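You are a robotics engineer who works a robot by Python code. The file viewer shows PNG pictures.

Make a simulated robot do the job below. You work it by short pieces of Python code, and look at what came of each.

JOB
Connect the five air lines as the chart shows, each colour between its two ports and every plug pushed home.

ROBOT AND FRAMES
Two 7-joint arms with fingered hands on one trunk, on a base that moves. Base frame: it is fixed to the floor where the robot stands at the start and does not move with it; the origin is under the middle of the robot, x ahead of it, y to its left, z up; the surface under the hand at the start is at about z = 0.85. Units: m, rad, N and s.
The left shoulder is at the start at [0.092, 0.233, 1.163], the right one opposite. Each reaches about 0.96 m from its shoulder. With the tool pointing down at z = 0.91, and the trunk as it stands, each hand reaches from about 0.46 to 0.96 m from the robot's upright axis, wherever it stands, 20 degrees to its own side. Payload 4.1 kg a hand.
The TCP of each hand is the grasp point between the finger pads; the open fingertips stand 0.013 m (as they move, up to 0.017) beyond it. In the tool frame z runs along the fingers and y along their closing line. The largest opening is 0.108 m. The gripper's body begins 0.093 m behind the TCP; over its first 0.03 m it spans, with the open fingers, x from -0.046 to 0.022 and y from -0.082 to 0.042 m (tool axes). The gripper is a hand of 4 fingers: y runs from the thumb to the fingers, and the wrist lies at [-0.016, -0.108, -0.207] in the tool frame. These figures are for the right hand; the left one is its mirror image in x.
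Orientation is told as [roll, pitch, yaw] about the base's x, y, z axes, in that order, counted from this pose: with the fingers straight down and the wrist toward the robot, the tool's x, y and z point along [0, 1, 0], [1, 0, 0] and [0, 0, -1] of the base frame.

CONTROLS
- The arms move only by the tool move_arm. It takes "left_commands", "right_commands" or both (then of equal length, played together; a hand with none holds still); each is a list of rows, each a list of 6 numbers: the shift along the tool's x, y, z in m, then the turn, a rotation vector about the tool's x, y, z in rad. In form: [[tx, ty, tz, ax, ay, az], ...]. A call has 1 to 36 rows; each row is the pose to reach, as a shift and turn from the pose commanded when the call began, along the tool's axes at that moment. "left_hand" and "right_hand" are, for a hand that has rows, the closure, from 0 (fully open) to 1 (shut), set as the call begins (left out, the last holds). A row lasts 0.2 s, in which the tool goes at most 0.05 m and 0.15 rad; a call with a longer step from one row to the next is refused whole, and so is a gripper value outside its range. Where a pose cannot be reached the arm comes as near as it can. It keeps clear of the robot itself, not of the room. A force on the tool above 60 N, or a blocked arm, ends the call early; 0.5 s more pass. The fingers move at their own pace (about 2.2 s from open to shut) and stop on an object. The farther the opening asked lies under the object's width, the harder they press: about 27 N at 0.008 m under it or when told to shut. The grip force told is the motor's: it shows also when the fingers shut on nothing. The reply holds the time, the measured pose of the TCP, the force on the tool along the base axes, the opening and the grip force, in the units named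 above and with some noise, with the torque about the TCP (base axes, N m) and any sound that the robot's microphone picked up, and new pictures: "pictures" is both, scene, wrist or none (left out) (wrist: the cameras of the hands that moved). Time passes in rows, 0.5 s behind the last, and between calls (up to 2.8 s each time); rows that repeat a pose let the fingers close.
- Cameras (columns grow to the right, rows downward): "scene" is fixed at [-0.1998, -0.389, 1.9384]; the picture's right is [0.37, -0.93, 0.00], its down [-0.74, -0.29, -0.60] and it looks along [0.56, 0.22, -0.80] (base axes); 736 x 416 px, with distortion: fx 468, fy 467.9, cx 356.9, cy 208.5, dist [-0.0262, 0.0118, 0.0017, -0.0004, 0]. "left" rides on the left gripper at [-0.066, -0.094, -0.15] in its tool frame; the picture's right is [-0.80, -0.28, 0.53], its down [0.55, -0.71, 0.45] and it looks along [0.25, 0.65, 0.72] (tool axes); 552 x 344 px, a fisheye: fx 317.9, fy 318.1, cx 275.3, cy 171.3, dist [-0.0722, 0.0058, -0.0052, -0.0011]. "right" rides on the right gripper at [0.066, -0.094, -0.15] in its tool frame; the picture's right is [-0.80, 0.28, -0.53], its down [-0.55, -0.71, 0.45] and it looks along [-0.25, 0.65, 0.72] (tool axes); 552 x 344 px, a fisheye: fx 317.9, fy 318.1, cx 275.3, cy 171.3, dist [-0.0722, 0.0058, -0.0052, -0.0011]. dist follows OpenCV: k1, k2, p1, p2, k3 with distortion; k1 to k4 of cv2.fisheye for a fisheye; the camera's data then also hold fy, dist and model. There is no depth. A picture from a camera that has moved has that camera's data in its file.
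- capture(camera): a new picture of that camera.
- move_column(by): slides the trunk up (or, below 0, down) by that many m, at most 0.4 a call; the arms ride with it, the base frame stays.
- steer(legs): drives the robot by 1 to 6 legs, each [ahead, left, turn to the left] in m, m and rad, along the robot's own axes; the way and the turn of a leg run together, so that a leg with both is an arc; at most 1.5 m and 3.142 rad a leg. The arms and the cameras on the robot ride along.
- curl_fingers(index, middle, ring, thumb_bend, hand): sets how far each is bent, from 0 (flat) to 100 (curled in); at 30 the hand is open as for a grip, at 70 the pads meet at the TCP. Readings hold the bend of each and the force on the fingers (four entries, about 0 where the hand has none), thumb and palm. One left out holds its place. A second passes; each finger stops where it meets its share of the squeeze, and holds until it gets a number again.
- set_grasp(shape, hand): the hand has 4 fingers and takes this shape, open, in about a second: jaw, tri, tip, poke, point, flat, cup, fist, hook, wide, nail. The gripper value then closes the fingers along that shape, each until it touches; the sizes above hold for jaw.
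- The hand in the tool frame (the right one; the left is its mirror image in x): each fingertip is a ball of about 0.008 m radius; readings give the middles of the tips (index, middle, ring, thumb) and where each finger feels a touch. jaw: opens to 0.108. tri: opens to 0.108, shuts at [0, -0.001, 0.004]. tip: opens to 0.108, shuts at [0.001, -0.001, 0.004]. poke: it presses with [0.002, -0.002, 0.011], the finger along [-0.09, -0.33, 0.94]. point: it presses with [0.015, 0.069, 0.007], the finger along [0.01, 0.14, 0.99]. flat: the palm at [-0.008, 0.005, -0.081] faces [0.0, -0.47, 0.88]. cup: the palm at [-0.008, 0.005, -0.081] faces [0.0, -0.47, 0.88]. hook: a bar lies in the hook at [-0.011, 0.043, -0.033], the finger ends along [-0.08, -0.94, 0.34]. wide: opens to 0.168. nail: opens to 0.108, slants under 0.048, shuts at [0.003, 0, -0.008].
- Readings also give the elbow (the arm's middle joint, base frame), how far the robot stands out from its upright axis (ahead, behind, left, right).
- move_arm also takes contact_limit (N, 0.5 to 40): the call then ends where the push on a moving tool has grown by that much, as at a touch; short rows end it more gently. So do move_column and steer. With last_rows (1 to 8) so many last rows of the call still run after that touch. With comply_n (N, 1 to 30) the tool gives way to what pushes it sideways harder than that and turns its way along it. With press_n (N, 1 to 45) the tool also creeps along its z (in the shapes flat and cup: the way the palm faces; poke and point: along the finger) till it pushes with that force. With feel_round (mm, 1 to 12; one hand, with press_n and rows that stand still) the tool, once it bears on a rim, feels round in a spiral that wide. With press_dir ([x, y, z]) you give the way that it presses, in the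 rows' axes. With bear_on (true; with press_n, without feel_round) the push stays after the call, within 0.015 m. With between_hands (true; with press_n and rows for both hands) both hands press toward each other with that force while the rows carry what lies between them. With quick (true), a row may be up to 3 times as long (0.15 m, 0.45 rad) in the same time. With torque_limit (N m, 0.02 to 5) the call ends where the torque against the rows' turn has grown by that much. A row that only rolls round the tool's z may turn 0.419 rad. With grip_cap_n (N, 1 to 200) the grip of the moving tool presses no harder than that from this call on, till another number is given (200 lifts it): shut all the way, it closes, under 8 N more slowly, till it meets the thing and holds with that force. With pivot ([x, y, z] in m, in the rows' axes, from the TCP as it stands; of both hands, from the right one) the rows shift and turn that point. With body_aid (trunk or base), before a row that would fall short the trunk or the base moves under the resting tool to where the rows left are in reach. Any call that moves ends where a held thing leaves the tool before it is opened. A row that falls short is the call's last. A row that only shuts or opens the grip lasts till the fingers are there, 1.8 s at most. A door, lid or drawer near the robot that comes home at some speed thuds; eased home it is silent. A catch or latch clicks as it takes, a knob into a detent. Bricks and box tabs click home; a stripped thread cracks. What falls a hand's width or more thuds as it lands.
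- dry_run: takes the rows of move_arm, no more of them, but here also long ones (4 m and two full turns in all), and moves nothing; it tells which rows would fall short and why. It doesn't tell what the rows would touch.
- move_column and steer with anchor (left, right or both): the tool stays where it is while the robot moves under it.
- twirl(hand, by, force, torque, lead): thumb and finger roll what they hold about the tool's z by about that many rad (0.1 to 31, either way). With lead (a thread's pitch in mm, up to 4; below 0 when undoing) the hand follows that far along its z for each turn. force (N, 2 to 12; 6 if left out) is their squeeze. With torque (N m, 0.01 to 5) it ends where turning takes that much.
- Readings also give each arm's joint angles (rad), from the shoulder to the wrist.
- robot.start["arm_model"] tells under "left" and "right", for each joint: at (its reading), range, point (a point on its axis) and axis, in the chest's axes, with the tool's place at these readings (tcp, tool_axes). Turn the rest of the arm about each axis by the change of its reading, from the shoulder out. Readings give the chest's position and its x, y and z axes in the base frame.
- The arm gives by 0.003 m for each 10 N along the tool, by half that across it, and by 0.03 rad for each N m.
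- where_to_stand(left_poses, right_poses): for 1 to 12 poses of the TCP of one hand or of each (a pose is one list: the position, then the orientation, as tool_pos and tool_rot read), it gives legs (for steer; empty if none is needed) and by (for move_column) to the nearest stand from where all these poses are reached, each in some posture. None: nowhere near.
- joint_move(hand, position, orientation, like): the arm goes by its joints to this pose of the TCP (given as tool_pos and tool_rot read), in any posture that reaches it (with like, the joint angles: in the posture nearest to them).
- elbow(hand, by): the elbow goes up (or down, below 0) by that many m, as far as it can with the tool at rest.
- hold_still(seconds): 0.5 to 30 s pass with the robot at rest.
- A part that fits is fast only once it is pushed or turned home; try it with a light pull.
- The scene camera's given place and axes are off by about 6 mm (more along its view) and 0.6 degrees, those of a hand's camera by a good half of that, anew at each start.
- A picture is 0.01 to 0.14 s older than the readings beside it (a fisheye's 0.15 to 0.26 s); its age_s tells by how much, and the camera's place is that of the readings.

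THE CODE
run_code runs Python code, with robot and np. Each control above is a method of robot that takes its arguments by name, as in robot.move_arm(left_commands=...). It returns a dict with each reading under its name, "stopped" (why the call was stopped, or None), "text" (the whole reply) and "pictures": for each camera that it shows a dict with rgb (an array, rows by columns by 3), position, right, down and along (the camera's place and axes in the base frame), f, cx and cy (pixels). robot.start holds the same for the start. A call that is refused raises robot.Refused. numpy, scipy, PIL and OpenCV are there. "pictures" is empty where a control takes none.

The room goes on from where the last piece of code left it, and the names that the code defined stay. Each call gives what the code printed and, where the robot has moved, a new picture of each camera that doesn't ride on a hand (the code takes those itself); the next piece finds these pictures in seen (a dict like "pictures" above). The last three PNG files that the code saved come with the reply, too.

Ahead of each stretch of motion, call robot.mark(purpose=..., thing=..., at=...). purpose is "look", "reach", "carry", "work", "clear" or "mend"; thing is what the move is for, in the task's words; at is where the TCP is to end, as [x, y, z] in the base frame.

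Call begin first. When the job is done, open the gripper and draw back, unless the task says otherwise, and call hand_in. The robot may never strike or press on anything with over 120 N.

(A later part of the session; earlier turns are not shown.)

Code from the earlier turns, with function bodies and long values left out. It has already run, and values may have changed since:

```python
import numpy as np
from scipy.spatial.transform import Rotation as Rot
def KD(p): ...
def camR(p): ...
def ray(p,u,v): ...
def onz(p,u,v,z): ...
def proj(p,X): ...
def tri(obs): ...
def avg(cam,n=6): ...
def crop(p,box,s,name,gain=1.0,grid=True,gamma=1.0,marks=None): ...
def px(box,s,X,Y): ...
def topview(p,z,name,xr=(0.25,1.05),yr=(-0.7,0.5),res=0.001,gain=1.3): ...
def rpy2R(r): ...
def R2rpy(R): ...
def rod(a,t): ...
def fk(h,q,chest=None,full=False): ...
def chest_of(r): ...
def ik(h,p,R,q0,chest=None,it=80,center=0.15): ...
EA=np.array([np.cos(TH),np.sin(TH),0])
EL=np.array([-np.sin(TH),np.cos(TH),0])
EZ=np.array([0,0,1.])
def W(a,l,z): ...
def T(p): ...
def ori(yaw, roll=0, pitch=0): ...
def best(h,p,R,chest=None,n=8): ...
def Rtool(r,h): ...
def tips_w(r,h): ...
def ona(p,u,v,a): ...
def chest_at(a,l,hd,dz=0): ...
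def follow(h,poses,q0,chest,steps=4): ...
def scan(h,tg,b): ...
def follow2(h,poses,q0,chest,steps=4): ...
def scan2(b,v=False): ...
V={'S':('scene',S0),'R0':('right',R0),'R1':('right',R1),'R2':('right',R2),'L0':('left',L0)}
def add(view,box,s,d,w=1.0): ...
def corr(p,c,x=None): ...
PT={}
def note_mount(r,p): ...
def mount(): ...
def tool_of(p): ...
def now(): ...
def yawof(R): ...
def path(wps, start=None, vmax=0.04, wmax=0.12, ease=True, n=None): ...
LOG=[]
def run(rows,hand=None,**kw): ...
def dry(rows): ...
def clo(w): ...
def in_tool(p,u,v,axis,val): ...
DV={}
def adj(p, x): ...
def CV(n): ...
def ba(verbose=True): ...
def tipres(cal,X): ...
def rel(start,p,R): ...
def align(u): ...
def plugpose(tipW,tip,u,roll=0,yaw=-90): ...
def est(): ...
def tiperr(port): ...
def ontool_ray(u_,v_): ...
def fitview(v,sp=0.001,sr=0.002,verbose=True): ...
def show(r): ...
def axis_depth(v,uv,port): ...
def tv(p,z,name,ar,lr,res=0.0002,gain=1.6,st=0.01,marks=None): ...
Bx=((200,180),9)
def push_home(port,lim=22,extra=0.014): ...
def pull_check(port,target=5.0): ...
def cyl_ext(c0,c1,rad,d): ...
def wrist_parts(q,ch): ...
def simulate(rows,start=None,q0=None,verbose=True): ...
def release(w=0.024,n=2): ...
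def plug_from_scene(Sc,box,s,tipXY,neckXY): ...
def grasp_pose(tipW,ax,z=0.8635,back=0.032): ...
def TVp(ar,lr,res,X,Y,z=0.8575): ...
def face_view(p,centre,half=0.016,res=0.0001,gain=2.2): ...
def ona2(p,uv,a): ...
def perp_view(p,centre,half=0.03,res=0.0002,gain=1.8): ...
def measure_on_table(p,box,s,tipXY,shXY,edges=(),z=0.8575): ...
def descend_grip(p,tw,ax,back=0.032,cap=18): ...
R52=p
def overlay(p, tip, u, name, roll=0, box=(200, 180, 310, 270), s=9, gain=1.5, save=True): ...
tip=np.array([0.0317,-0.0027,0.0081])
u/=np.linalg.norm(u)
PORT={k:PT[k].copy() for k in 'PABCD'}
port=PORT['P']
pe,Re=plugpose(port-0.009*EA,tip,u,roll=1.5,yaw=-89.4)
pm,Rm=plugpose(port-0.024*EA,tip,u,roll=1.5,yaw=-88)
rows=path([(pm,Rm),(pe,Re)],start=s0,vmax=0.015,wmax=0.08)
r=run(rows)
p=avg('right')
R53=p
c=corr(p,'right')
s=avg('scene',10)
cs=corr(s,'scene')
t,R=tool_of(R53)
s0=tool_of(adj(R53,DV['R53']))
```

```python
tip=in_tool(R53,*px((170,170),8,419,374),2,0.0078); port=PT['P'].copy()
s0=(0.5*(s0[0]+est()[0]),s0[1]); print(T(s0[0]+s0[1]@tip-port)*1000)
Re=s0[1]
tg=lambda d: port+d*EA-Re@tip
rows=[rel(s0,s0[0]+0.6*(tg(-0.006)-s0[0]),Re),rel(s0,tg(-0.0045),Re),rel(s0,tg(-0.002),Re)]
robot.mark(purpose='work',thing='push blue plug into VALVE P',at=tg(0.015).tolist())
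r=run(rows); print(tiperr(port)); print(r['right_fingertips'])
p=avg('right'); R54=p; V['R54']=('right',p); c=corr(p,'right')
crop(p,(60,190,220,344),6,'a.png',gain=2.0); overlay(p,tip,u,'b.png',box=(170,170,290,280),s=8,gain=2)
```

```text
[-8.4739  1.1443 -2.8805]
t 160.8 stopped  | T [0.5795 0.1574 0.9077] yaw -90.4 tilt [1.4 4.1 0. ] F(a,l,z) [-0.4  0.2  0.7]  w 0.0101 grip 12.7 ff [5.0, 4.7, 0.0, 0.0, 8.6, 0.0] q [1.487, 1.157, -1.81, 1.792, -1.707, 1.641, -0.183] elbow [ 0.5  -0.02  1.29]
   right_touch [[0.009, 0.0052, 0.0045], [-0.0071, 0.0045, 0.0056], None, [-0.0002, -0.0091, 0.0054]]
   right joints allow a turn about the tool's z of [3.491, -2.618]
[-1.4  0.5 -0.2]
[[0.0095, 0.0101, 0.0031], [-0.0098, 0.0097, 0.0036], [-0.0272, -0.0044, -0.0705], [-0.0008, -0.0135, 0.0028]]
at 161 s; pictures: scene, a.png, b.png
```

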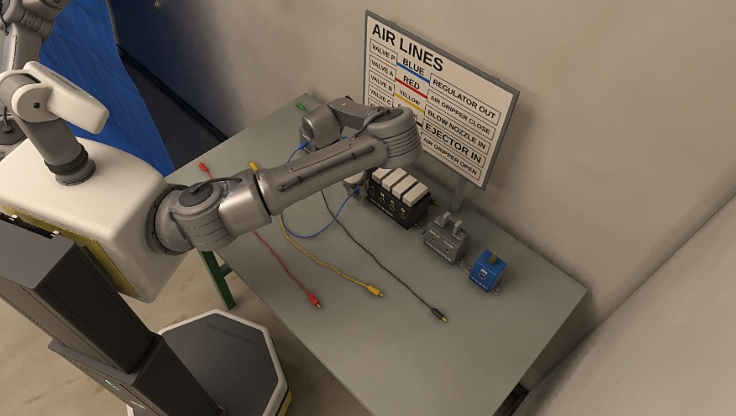

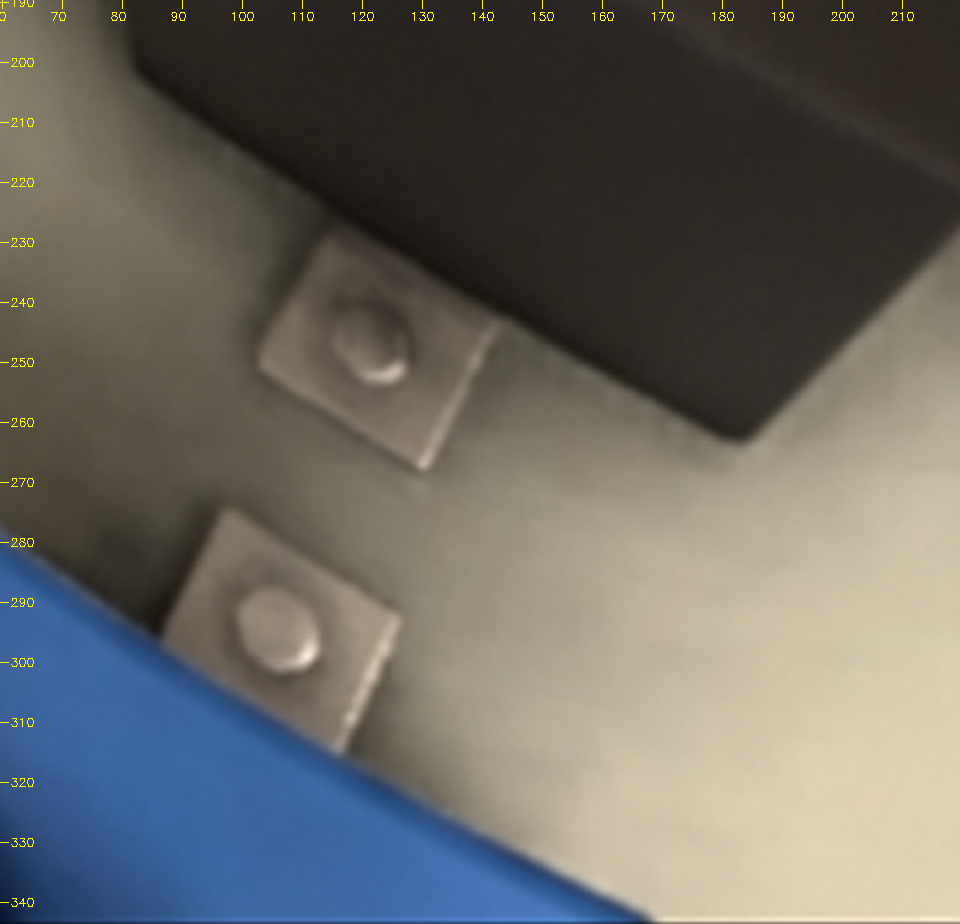

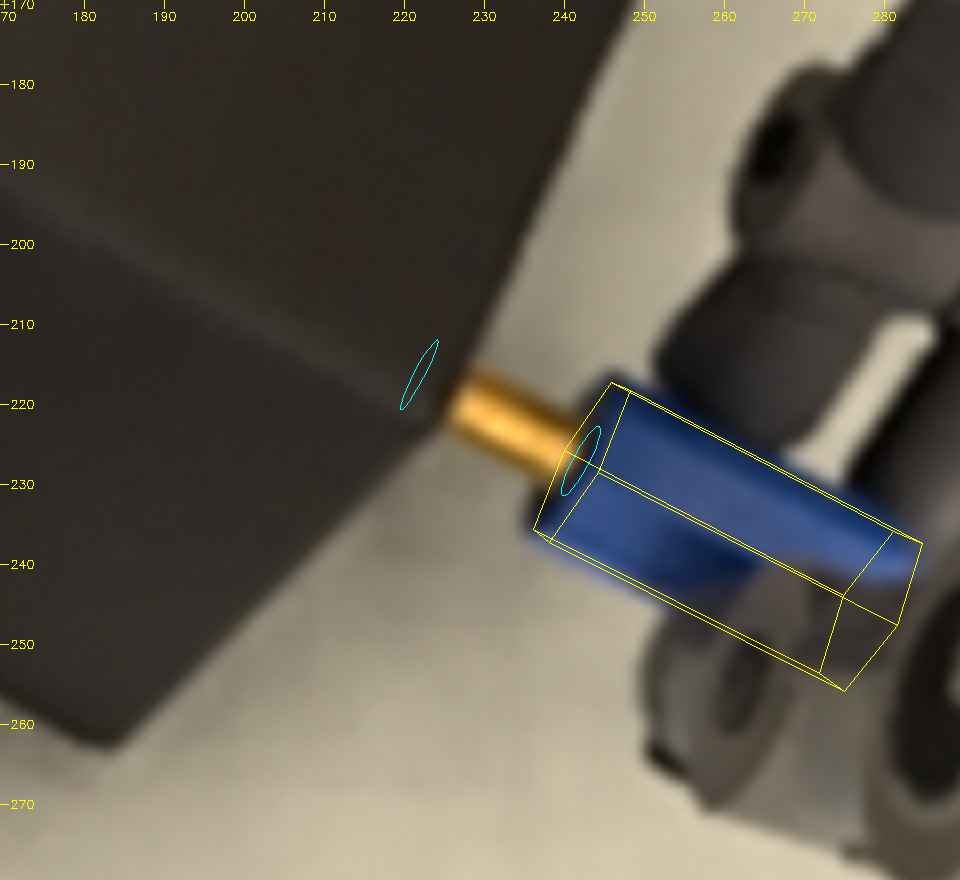

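```python
add('R54',(60,190),6,{'bolt3':(278,630),'b3a':(402,620),'b3b':(229,507),'bolt4':(372,344),'b4a':(424,471),'b4b':(257,361),'b4c':(503,321),'vBFL':(741,446)})
s0=fitview('R54'); print(T(s0[0]+s0[1]@tip-port)*1000, T(now()[0]), T(s0[0]))
```

```text
R54 dv [-0.1 -0.2  0.3] [ 0.0001  0.0001 -0.0001] rms 0.23
[-1.827  -0.1317  0.0295] [0.5789 0.1565 0.9077] [0.5788 0.1563 0.908 ]
at 161 s; pictures: none, as the robot has not moved
```

```python
Re=s0[1]; AX=EA*np.cos(0.0105)+EL*np.sin(0.0105)
def slide_in(s0,port,to=0.0105,lim=10,step=0.002):
    d0=(s0[0]+s0[1]@tip-port)@AX
    ds=np.linspace(d0,to,int(np.ceil((to-d0)/step))+1)[1:]
    r=run([rel(s0,port+d*AX-s0[1]@tip,s0[1]) for d in ds],contact_limit=lim); print('tip',tiperr(port),r['right_fingertips']); return r
r=slide_in(s0,port)
p=avg('right'); R55=p; V['R55']=('right',p); overlay(p,tip,u,'b.png',box=(170,170,310,290),s=7,gain=2)
```

```text
t 162.7 stopped  | T [0.5888 0.1563 0.9082] yaw -90.4 tilt [1.4 4.  0. ] F(a,l,z) [-7.5 -1.1  1.3]  w 0.0069 grip 17.9 ff [7.8, 8.2, 0.1, 0.0, 13.1, 0.0] q [1.487, 1.152, -1.806, 1.754, -1.705, 1.639, -0.222] elbow [ 0.5  -0.02  1.29]
   right_touch [[0.009, 0.0047, 0.0047], [-0.0069, 0.0056, 0.0047], None, [0.0015, -0.0077, 0.0064]]
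   right joints allow a turn about the tool's z of [3.491, -2.443]
tip [ 8.5 -0.1  1. ] [[0.0102, 0.0095, 0.004], [-0.0092, 0.0104, 0.0034], [-0.0272, -0.0044, -0.0705], [0.0003, -0.0123, 0.0025]]
at 163 s; pictures: scene, b.png
```

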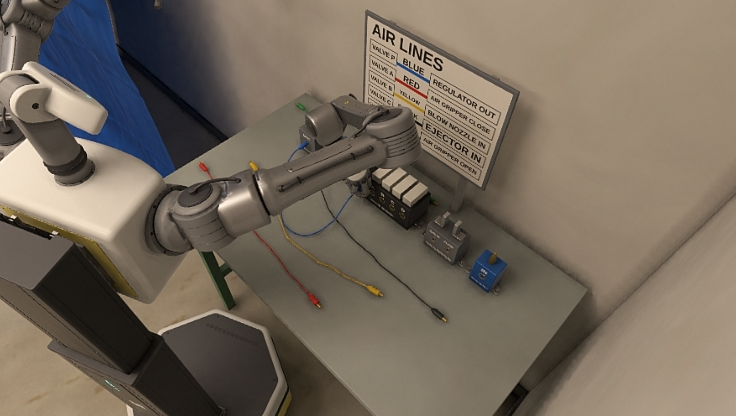

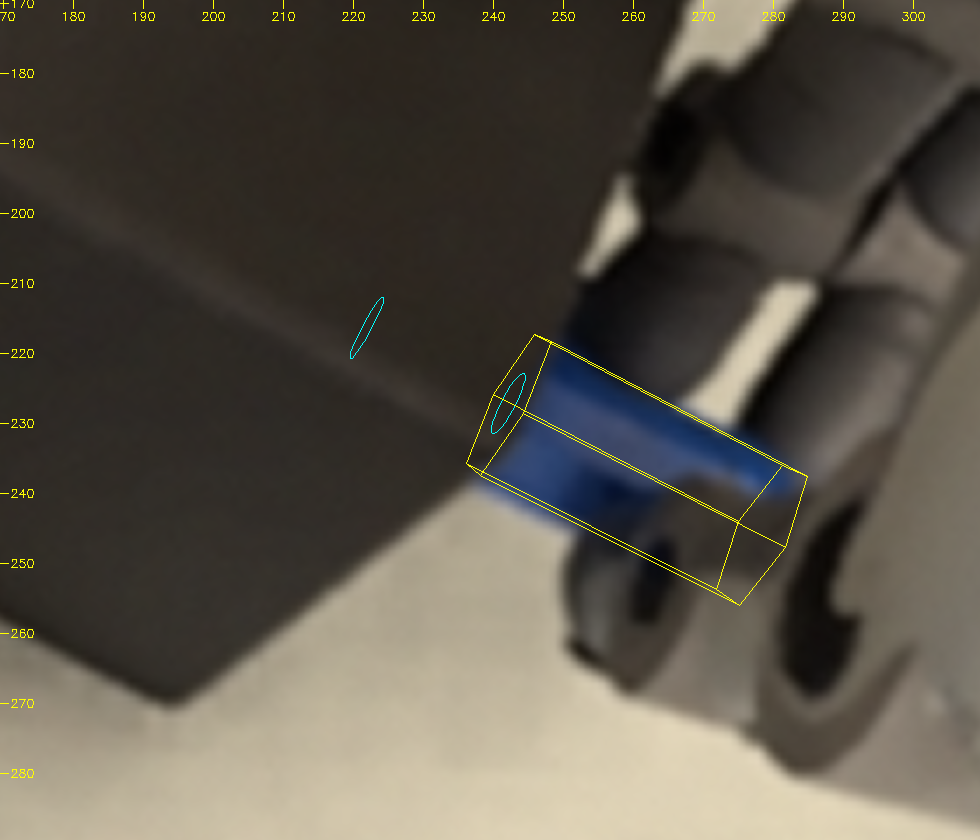

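```python
r=push_home(port); print(r['right_fingertips'])
p=avg('right'); R56=p; overlay(p,tip,u,'b.png',box=(170,170,310,290),s=7,gain=2)
```

```text
t 165.1 stopped  | T [0.5967 0.1572 0.9105] yaw -90.5 tilt [1.3 3.7 0. ] F(a,l,z) [-23.   -1.6   2.2]  w 0.0061 grip 25.6 ff [16.6, 13.4, 0.0, 0.0, 22.3, 0.0] q [1.484, 1.145, -1.803, 1.716, -1.7, 1.639, -0.253] elbow [ 0.5  -0.02  1.29]
   right_touch [[0.0096, 0.0043, 0.0055], [-0.0085, 0.0044, 0.0041], None, [0.0001, -0.0098, 0.0045]]
   right joints allow a turn about the tool's z of [3.665, -2.443]
   heard snap
tip [16.   0.4  2.5] heard snap
[[0.0102, 0.008, 0.0036], [-0.0093, 0.0088, 0.0032], [-0.0272, -0.0044, -0.0705], [0.0003, -0.0123, 0.0025]]
at 165 s; pictures: scene, b.png
```

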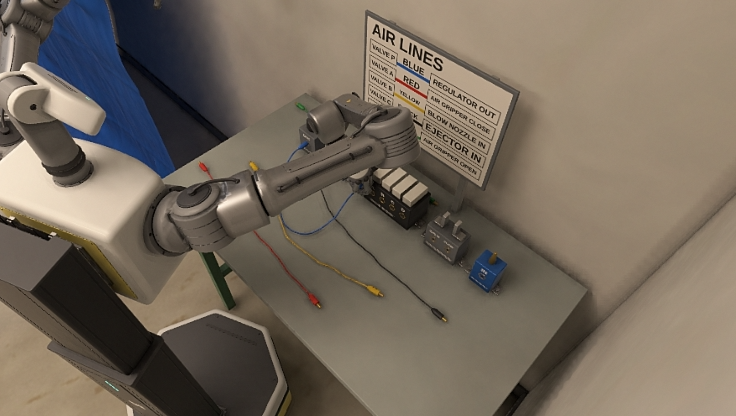

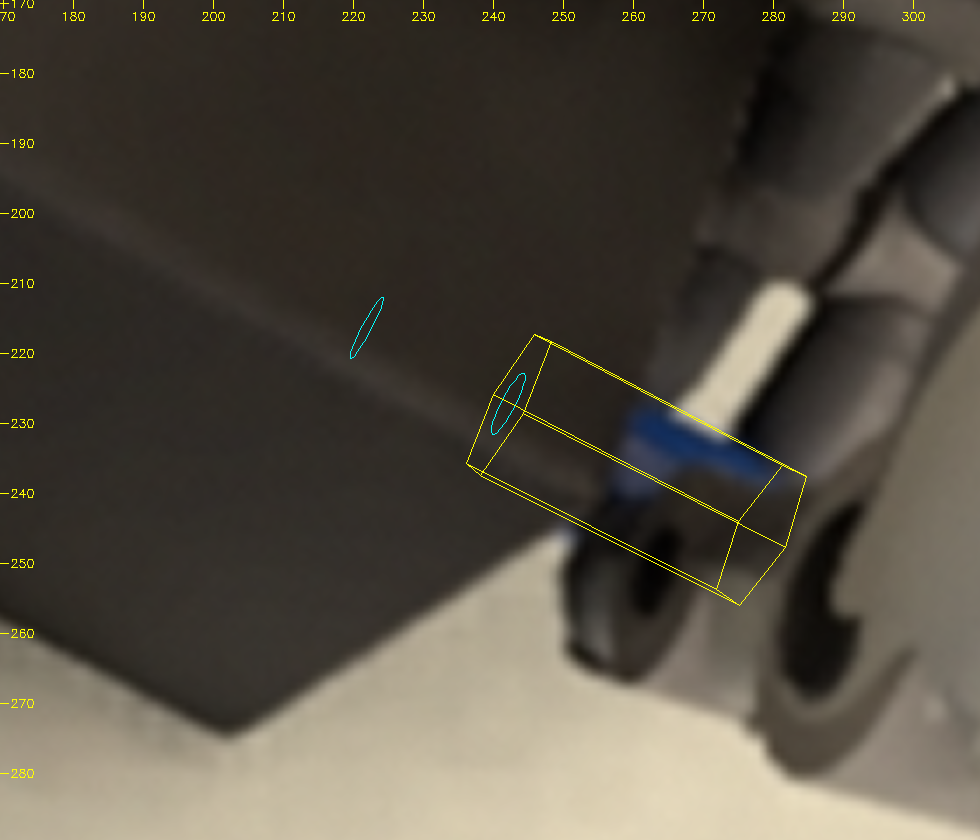

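```python
robot.mark(purpose='work',thing='light pull on blue plug in VALVE P',at=(est()[0]-0.003*EA).tolist())
r=pull_check(port)
s=avg('scene',8); cs=corr(s,'scene')
tv(cs,0.8575,'a.png',(0.25,0.62),(-0.33,0.35),res=0.0006,st=0.05,gain=1.4)
tv(cs,0.8575,'b.png',(0.44,0.52),(-0.29,-0.17),res=0.00015,gain=1.4)
```

```text
t 166.8 stopped  | T [0.5947 0.1578 0.9097] yaw -90.5 tilt [1.5 4.6 0.1] F(a,l,z) [7.2 0.3 0.2] ('mean', array([6.21, 0.19, 2.12])) w 0.0061 grip 25.7 ff [10.0, 11.7, 0.0, 0.0, 20.8, 0.0] q [1.487, 1.154, -1.801, 1.752, -1.712, 1.641, -0.216] elbow [ 0.5  -0.02  1.29]
   right_touch [[0.0076, 0.0036, 0.0055], [-0.0071, 0.005, 0.0051], None, [0.0, -0.0078, 0.0052]]
   right joints allow a turn about the tool's z of [3.491, -2.443]
tip [14.1  0.4  1.9]
at 167 s; pictures: scene, a.png, b.png
```

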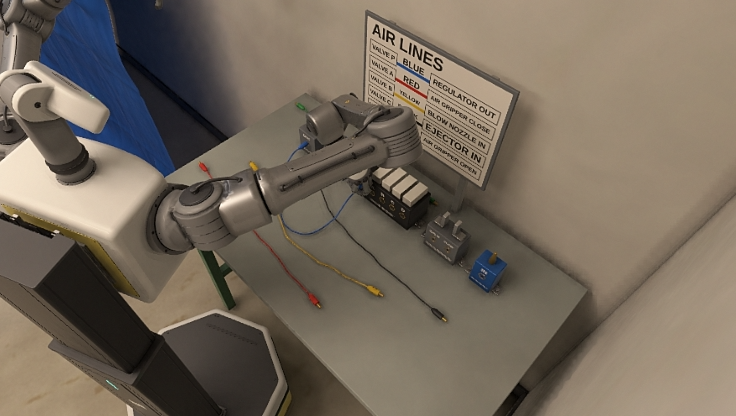

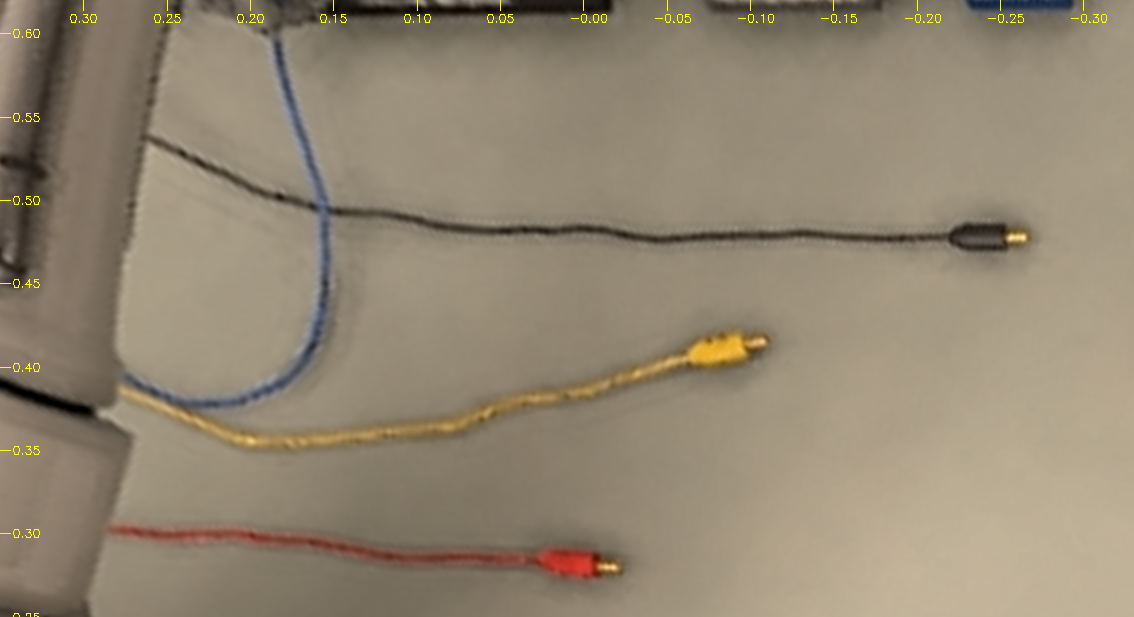

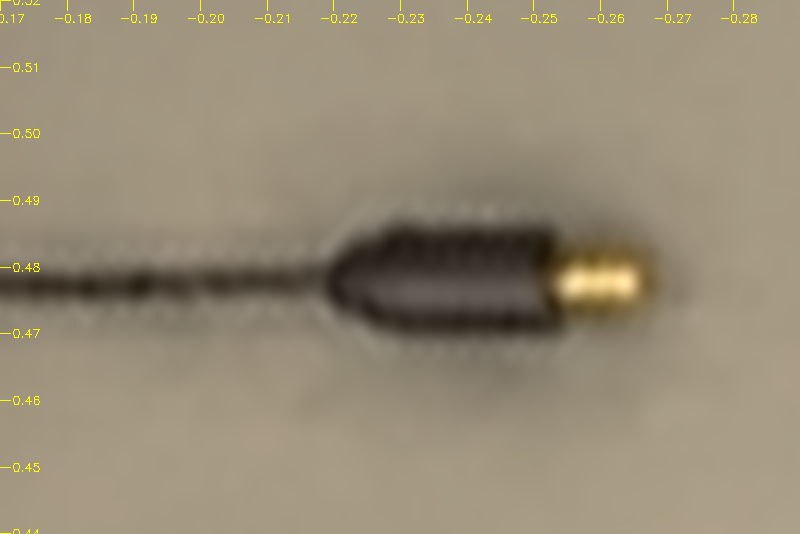

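```python
def absrows(s1,rr): return [(s1[0]+s1[1]@np.array(x[:3]),s1[1]@Rot.from_rotvec(x[3:]).as_matrix()) for x in rr]
def axis_of(yaw): return -np.sin(np.radians(yaw))*EA+np.cos(np.radians(yaw))*EL
tw=W(0.478,-0.2675,0.8575); ax=axis_of(-180)
gp,Rg,yw=grasp_pose(tw,ax); print(yw)
hov=gp+0.02*EZ
robot.mark(purpose='clear',thing='blue plug in VALVE P',at=(est()[0]+0.03*EZ).tolist())
r=release(0.022)
s0=est()
wps=[(s0[0]+0.026*EZ-0.004*EA,s0[1]),(W(0.555,0.10,0.955),ori(-102,1.5,4)),(W(0.495,-0.12,0.94),ori(-158,1.5,4)),(hov+0.012*EZ+0.012*EL,ori(-178,1.5,4)),(hov,Rg)]
rows=path(wps,start=s0,vmax=0.04,wmax=0.12)
simulate(rows); dry(rows); print(np.round([T(a[0]) for a in absrows(s0,rows)],3))
```

```text
-180.0
t 167.7 stopped  | T [0.5938 0.1569 0.9086] yaw -90.6 tilt [1.4 4.2 0.1] F(a,l,z) [ 0.5  0.2 -0.1]  w 0.0154 grip 0.1 ff [0.1, 0.0, 0.0, 0.1, 0.4, 0.0] q [1.485, 1.152, -1.801, 1.744, -1.71, 1.641, -0.225] elbow [ 0.5  -0.02  1.29]
   right_touch [None, None, None, [0.0002, -0.0102, 0.0074]]
   right joints allow a turn about the tool's z of [3.491, -2.443]
max a of wrist 0.678 (last 0.644), min margin 0.30, max err 0.0000, elbow min l -0.22, last q [ 1.02  1.82 -1.89  1.39 -1.09  1.43 -0.01] fe [ 0.5799 -0.2699  1.0964]
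17 rows; every row is in reach
right fingertips at the last pose, as now bent (base frame): [[0.323, -0.411, 0.88], [0.331, -0.395, 0.879], [0.357, -0.381, 0.95], [0.359, -0.416, 0.881]]
[[ 0.592  0.157  0.928]
 [ 0.578  0.142  0.946]
 [ 0.557  0.105  0.955]
 [ 0.547  0.079  0.955]
 [ 0.538  0.054  0.954]
 [ 0.53   0.031  0.954]
 [ 0.524  0.008  0.952]
 [ 0.518 -0.015  0.951]
 [ 0.513 -0.038  0.949]
 [ 0.507 -0.061  0.947]
 [ 0.502 -0.086  0.944]
 [ 0.497 -0.112  0.941]
 [ 0.49  -0.142  0.935]
 [ 0.483 -0.175  0.923]
 [ 0.478 -0.208  0.905]
 [ 0.477 -0.227  0.892]
 [ 0.477 -0.235  0.884]]
at 168 s; pictures: scene
```

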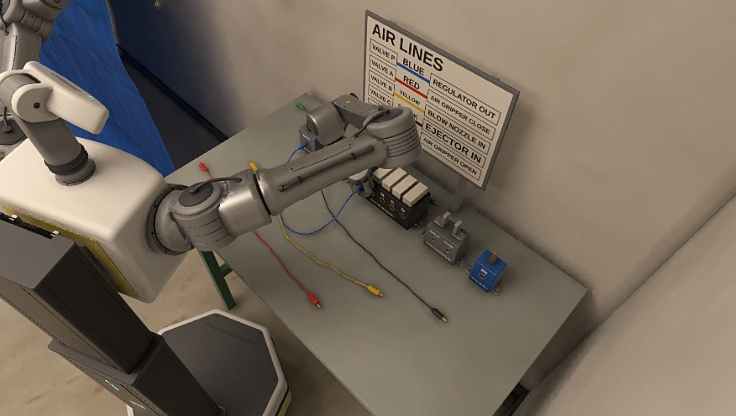

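```python
robot.mark(purpose='reach',thing='black air line plug (second end)',at=gp.tolist())
r=run(rows,clo(0.022))
p=avg('right'); R57=p; V['R57']=('right',p); c=corr(p,'right')
crop(p,(0,0,552,344),2,'a.png',gain=1.3); crop(p,(190,190,300,290),9,'b.png',gain=1.8,marks=[proj(c,np.array([tw,tw-0.014*ax,tw-0.0493*ax]))[i] for i in range(3)])
```

```text
t 172.4 stopped  | T [ 0.4774 -0.2341  0.8835] yaw -179.7 tilt [1.6 4.2 0.1] F(a,l,z) [-0.3  0.3 -0.4]  w 0.0224 grip 0.0 ff [0.0, 0.1, 0.1, 0.0, 0.1, 0.0] q [1.126, 1.826, -2.007, 1.4, -1.096, 1.419, -0.012] elbow [ 0.33 -0.22  1.32]
   right joints allow a turn about the tool's z of [2.793, -4.189]
at 172 s; pictures: scene, a.png, b.png
```

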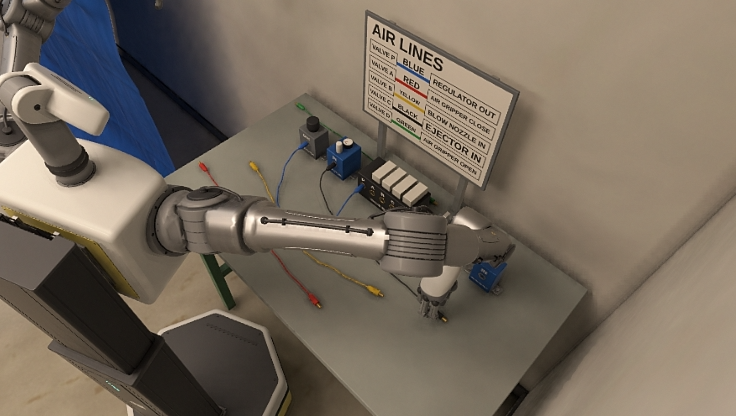

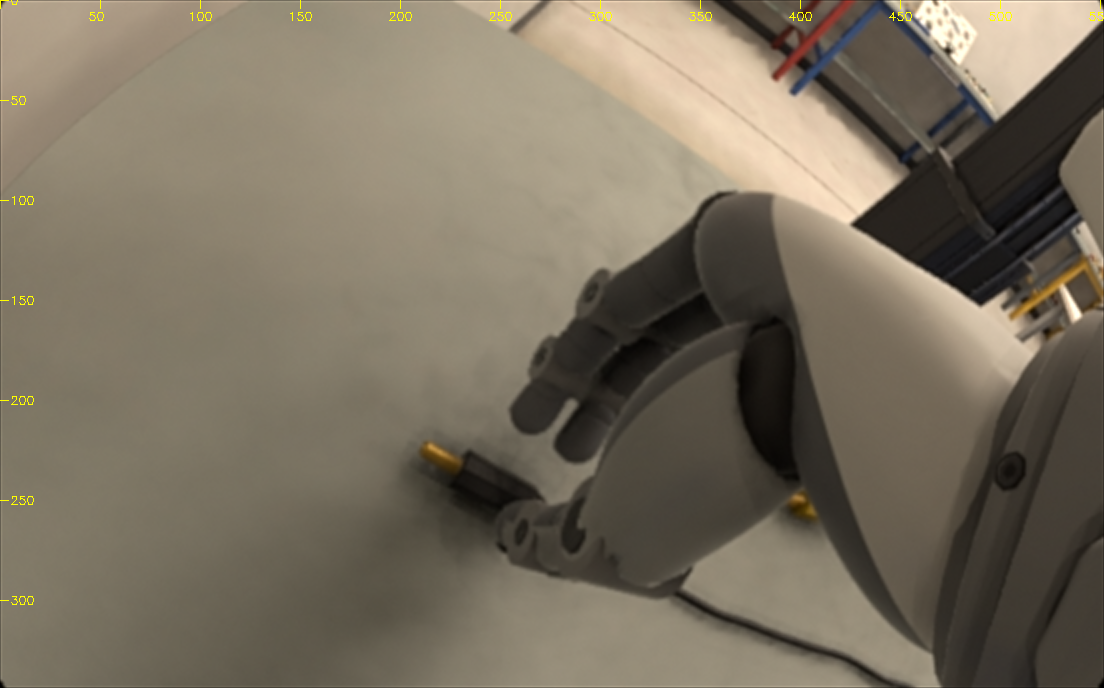

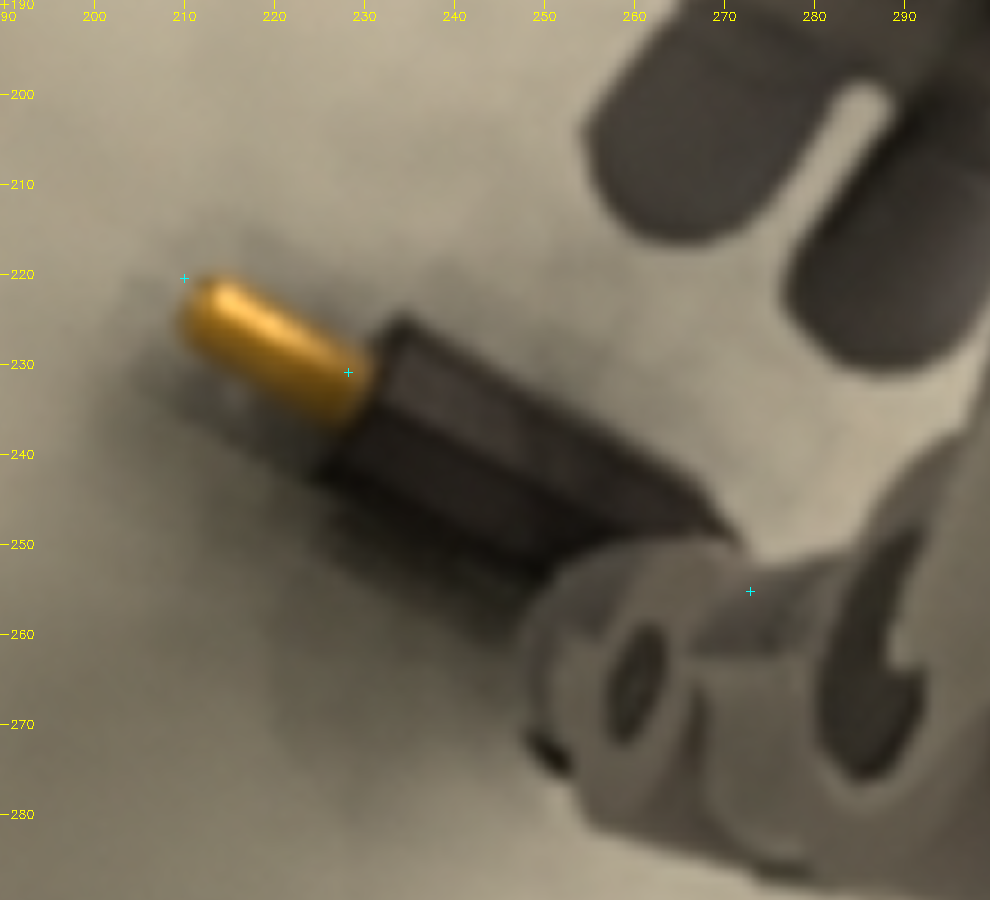

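```python
def descend_grip(p,tw,ax,back=0.032,cap=18,zt=0.863):
    gp,Rg,yw=grasp_pose(tw,ax,back=back); s0=tool_of(p); print('grasp',T(gp),yw,'shift',T(gp-s0[0])*1000)
    g=lambda z: np.r_[gp[:2],z]
    rows=[rel(s0,0.5*(s0[0]+g(0.8735)),Rg),rel(s0,g(0.872),Rg),rel(s0,g(0.867),Rg),rel(s0,g(0.8643),Rg),rel(s0,g(zt),Rg)]
    r=run(rows); dn=(np.array([0,0,-1.])@Rg).tolist()
    k=0
    while max(r['right_finger forces'])<0.8 and k<3:
        r=run([[0]*6]*3,press_n=4,press_dir=dn); k+=1
    r=run([[0]*6]*3,1.0,grip_cap_n=cap,press_n=3,press_dir=dn); print(r['right_fingertips'])
    return r
tw,ax=measure_on_table(R57,(190,190),9,(194,303),(358,398),edges=[((406,316),(695,477))])
print(T(tw))
r=descend_grip(R57,tw,ax)
p=avg('right'); R58=p; crop(p,(200,180,310,270),9,'b.png',gain=1.8)
```

```text
stem 0.014 yaws [np.float64(179.5), np.float64(179.9)]
[ 0.4793 -0.266   0.8575]
grasp [ 0.4788 -0.2336  0.8635] -180.1939649055402 shift [  1.7023  -1.401  -19.0534]
t 173.9 stopped  | T [ 0.4815 -0.2353  0.8641] yaw 179.8 tilt [1.4 3.7 0. ] F(a,l,z) [ 0.3 -0.4  0.8]  w 0.0224 grip 0.0 ff [0.1, 0.2, 0.0, 0.0, 0.0, 0.0] q [1.136, 1.78, -2.086, 1.358, -1.042, 1.367, -0.044] elbow [ 0.34 -0.21  1.31]
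   right joints allow a turn about the tool's z of [2.618, -4.014]
t 174.9 stopped  | T [ 0.4794 -0.2342  0.8633] yaw 179.7 tilt [1.4 3.7 0. ] F(a,l,z) [-0.5 -1.2  2.5] ('mean', array([-0.32, -0.44,  2.15])) w 0.0236 grip 0.0 ff [0.1, 2.3, 0.0, 0.0, 0.0, 0.1] q [1.131, 1.778, -2.086, 1.358, -1.04, 1.365, -0.044] elbow [ 0.34 -0.21  1.31]
   right_touch [None, [-0.0149, 0.0162, 0.0122], None, None]
   right joints allow a turn about the tool's z of [2.618, -4.014]
t 176.8 stopped  | T [ 0.4793 -0.2341  0.8629] yaw 179.7 tilt [1.5 3.7 0. ] F(a,l,z) [1.4 0.2 4.9] ('mean', array([-0.  ,  0.45,  2.26])) w 0.0115 grip 17.9 ff [8.3, 7.3, 0.0, 0.0, 15.9, 0.0] q [1.131, 1.777, -2.086, 1.356, -1.04, 1.361, -0.044] elbow [ 0.34 -0.21  1.31]
   right_touch [[0.0087, 0.0068, 0.0043], [-0.0081, 0.0081, 0.0036], None, [0.0008, -0.0062, 0.0035]]
   right joints allow a turn about the tool's z of [2.618, -4.014]
[[0.0102, 0.0126, 0.0034], [-0.0104, 0.0127, 0.0021], [-0.0274, -0.0076, -0.0688], [0.0008, -0.0115, 0.0016]]
at 177 s; pictures: scene, b.png
```

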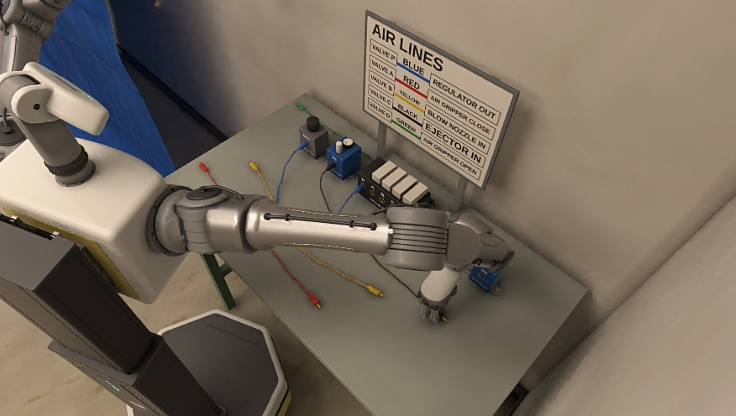

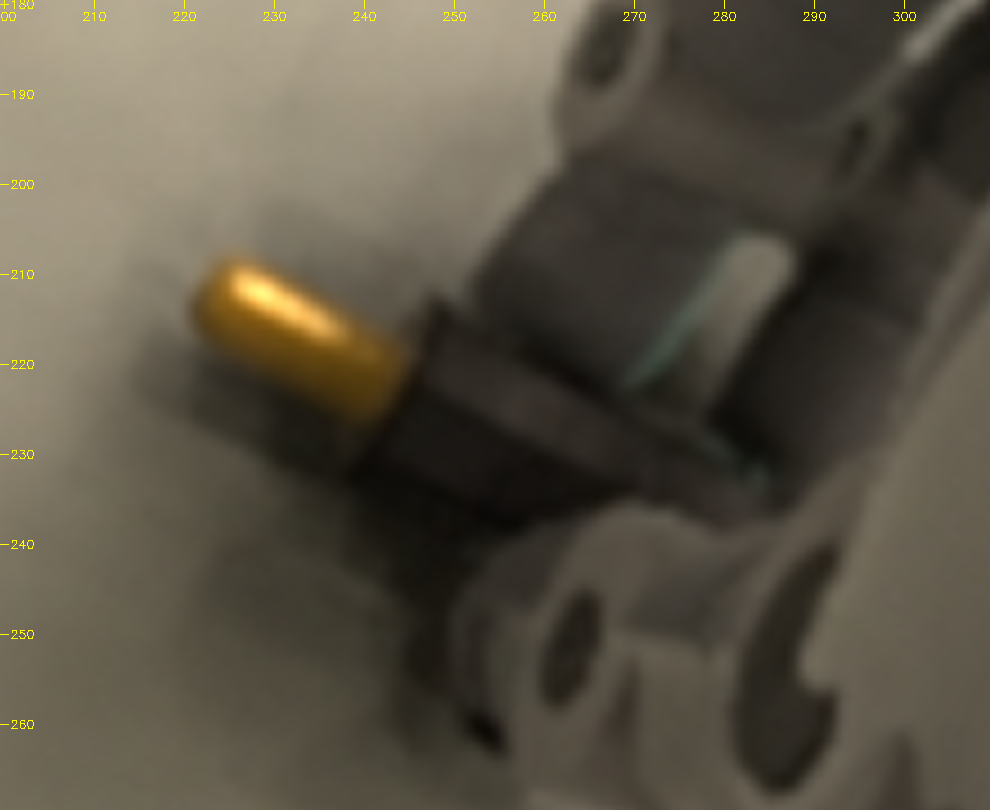

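```python
def tip_on_table(p,tXY,sXY,z=0.8575):
    c=corr(p,'right'); s0=tool_of(p); dz=np.mean([LOG[-1]['right_tool_pos'][2],LOG[-2]['right_tool_pos'][2],s0[0][2]])-s0[0][2]
    f=lambda XY: (onz(c,*px(*Bx,*XY),z-dz)-s0[0])@s0[1]
    t,s=f(tXY),f(sXY); print('tip',t,'sh',s,'len',np.linalg.norm(t-s),'u',(t-s)/np.linalg.norm(t-s),'dz',dz); return t,(t-s)/np.linalg.norm(t-s)
tip,u=tip_on_table(R58,(212,288),(388,385))
def carry_rows(s0,wps,vmax=0.035,wmax=0.11):
    s1=(s0[0]+0.008*EZ,s0[1])
    return [rel(s0,s0[0]+d*EZ,s0[1]) for d in (0.003,0.008)]+[rel(s0,*a) for a in absrows(s1,path(wps,start=s1,vmax=vmax,wmax=wmax))]
port=PT['C'].copy(); s0=est()
pe,Re=plugpose(port-0.055*EA,tip,u,roll=1.5,yaw=-77)
wps=[(s0[0]+0.02*EZ+0.003*EL,ori(-179,1.5,4)),(W(0.482,-0.17,0.91),ori(-150,1.5,4)),(W(0.495,-0.05,0.917),ori(-105,1.5,4)),(pe,Re)]
rows=carry_rows(s0,wps); o=simulate(rows); d=dry(rows)
```

```text
tip [ 0.0322 -0.0005  0.0077] sh [ 0.0185 -0.0002  0.0068] len 0.01375886162510342 u [ 0.9976 -0.0209  0.0655] dz -5.074762762236062e-07
max a of wrist 0.645 (last 0.592), min margin 0.37, max err 0.0000, elbow min l -0.22, last q [ 1.24  1.52 -1.61  2.11 -1.98  1.63 -0.41] fe [0.5387 0.1247 1.135 ]
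22 rows; every row is in reach
right fingertips at the last pose, as now bent (base frame): [[0.505, -0.194, 0.903], [0.486, -0.19, 0.902], [0.468, -0.169, 0.974], [0.502, -0.169, 0.905]]
at 177 s; pictures: scene
```

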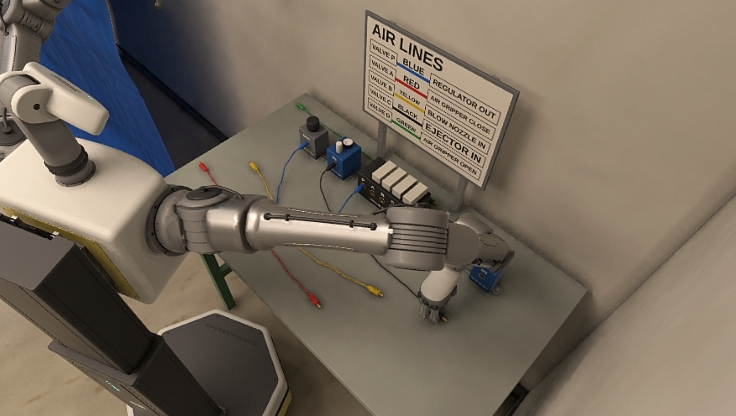

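```python
robot.mark(purpose='carry',thing='black air line plug to VALVE C',at=pe.tolist())
r=run(rows); print(r['right_fingertips'])
p=avg('right'); R59=p; V['R59']=('right',p); c=corr(p,'right')
crop(p,(0,0,552,344),2,'a.png',gain=1.5,marks=[proj(c,PT[k][None])[0] for k in PT]); overlay(p,tip,u,'b.png',gain=1.8)
```

```text
t 182.5 stopped  | T [0.529  0.0382 0.9076] yaw -78.3 tilt [1.6 3.7 0.1] F(a,l,z) [-0.1  0.8 -0.1]  w 0.0108 grip 18.0 ff [7.5, 6.8, 0.0, 0.0, 14.1, 0.0] q [1.447, 1.501, -1.876, 2.115, -1.957, 1.543, -0.354] elbow [ 0.43 -0.13  1.31]
   right_touch [[0.0086, 0.0076, 0.0037], [-0.0081, 0.007, 0.0042], None, [0.0008, -0.0072, 0.0036]]
   right joints allow a turn about the tool's z of [3.665, -1.92]
[[0.0102, 0.0126, 0.0034], [-0.0087, 0.0119, 0.0029], [-0.027, -0.004, -0.0709], [-0.0003, -0.0121, 0.0022]]
at 182 s; pictures: scene, a.png, b.png
```

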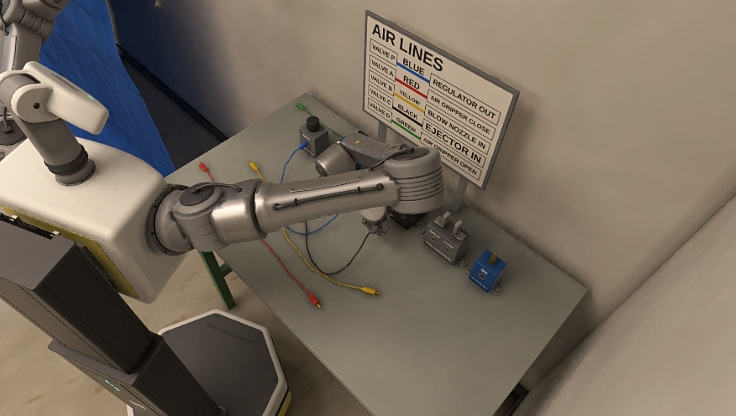

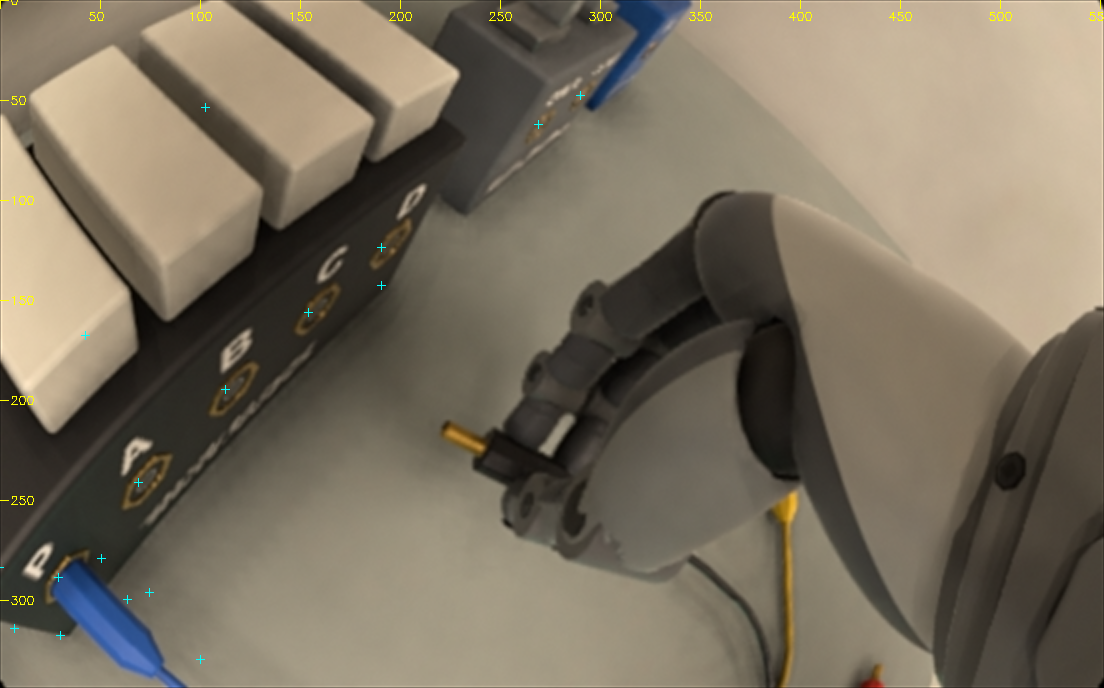

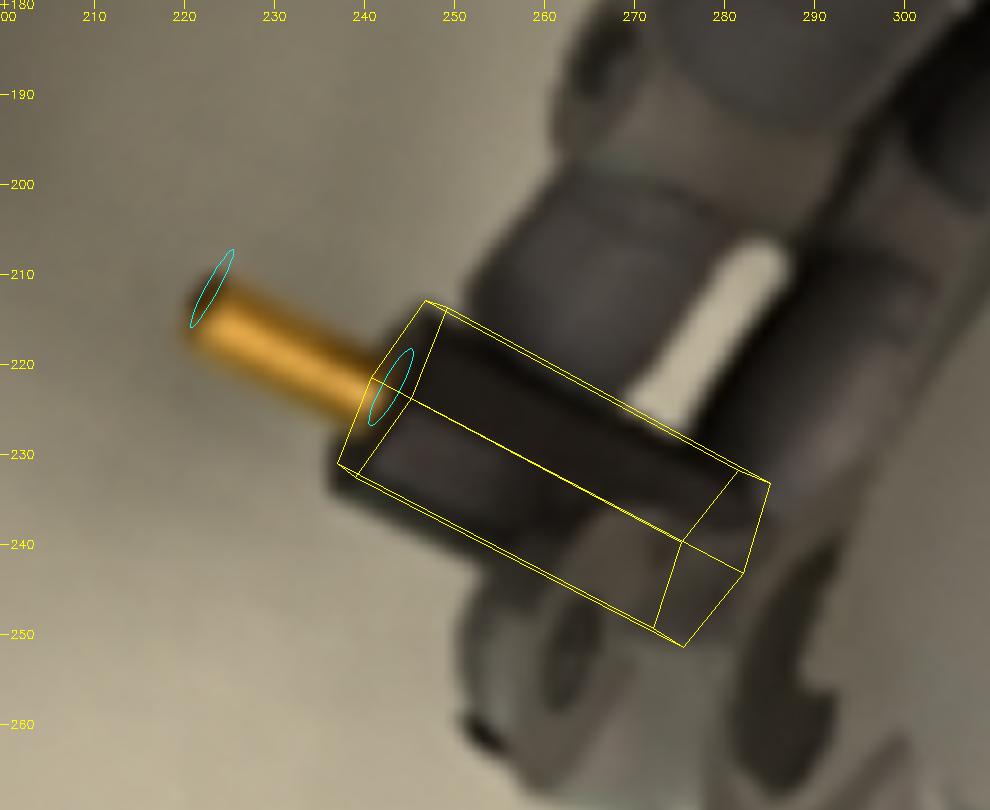

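```python
crop(R59,(100,95,220,215),8,'a.png',gain=2.6)
crop(R59,(10,200,110,330),8,'b.png',gain=2.6)
crop(R59,(210,0,350,115),8,'c.png',gain=2.0)
print(T(tool_of(R59)[0]))
```

```text
[0.5272 0.036  0.9076]
at 182 s; pictures: a.png, b.png, c.png
```

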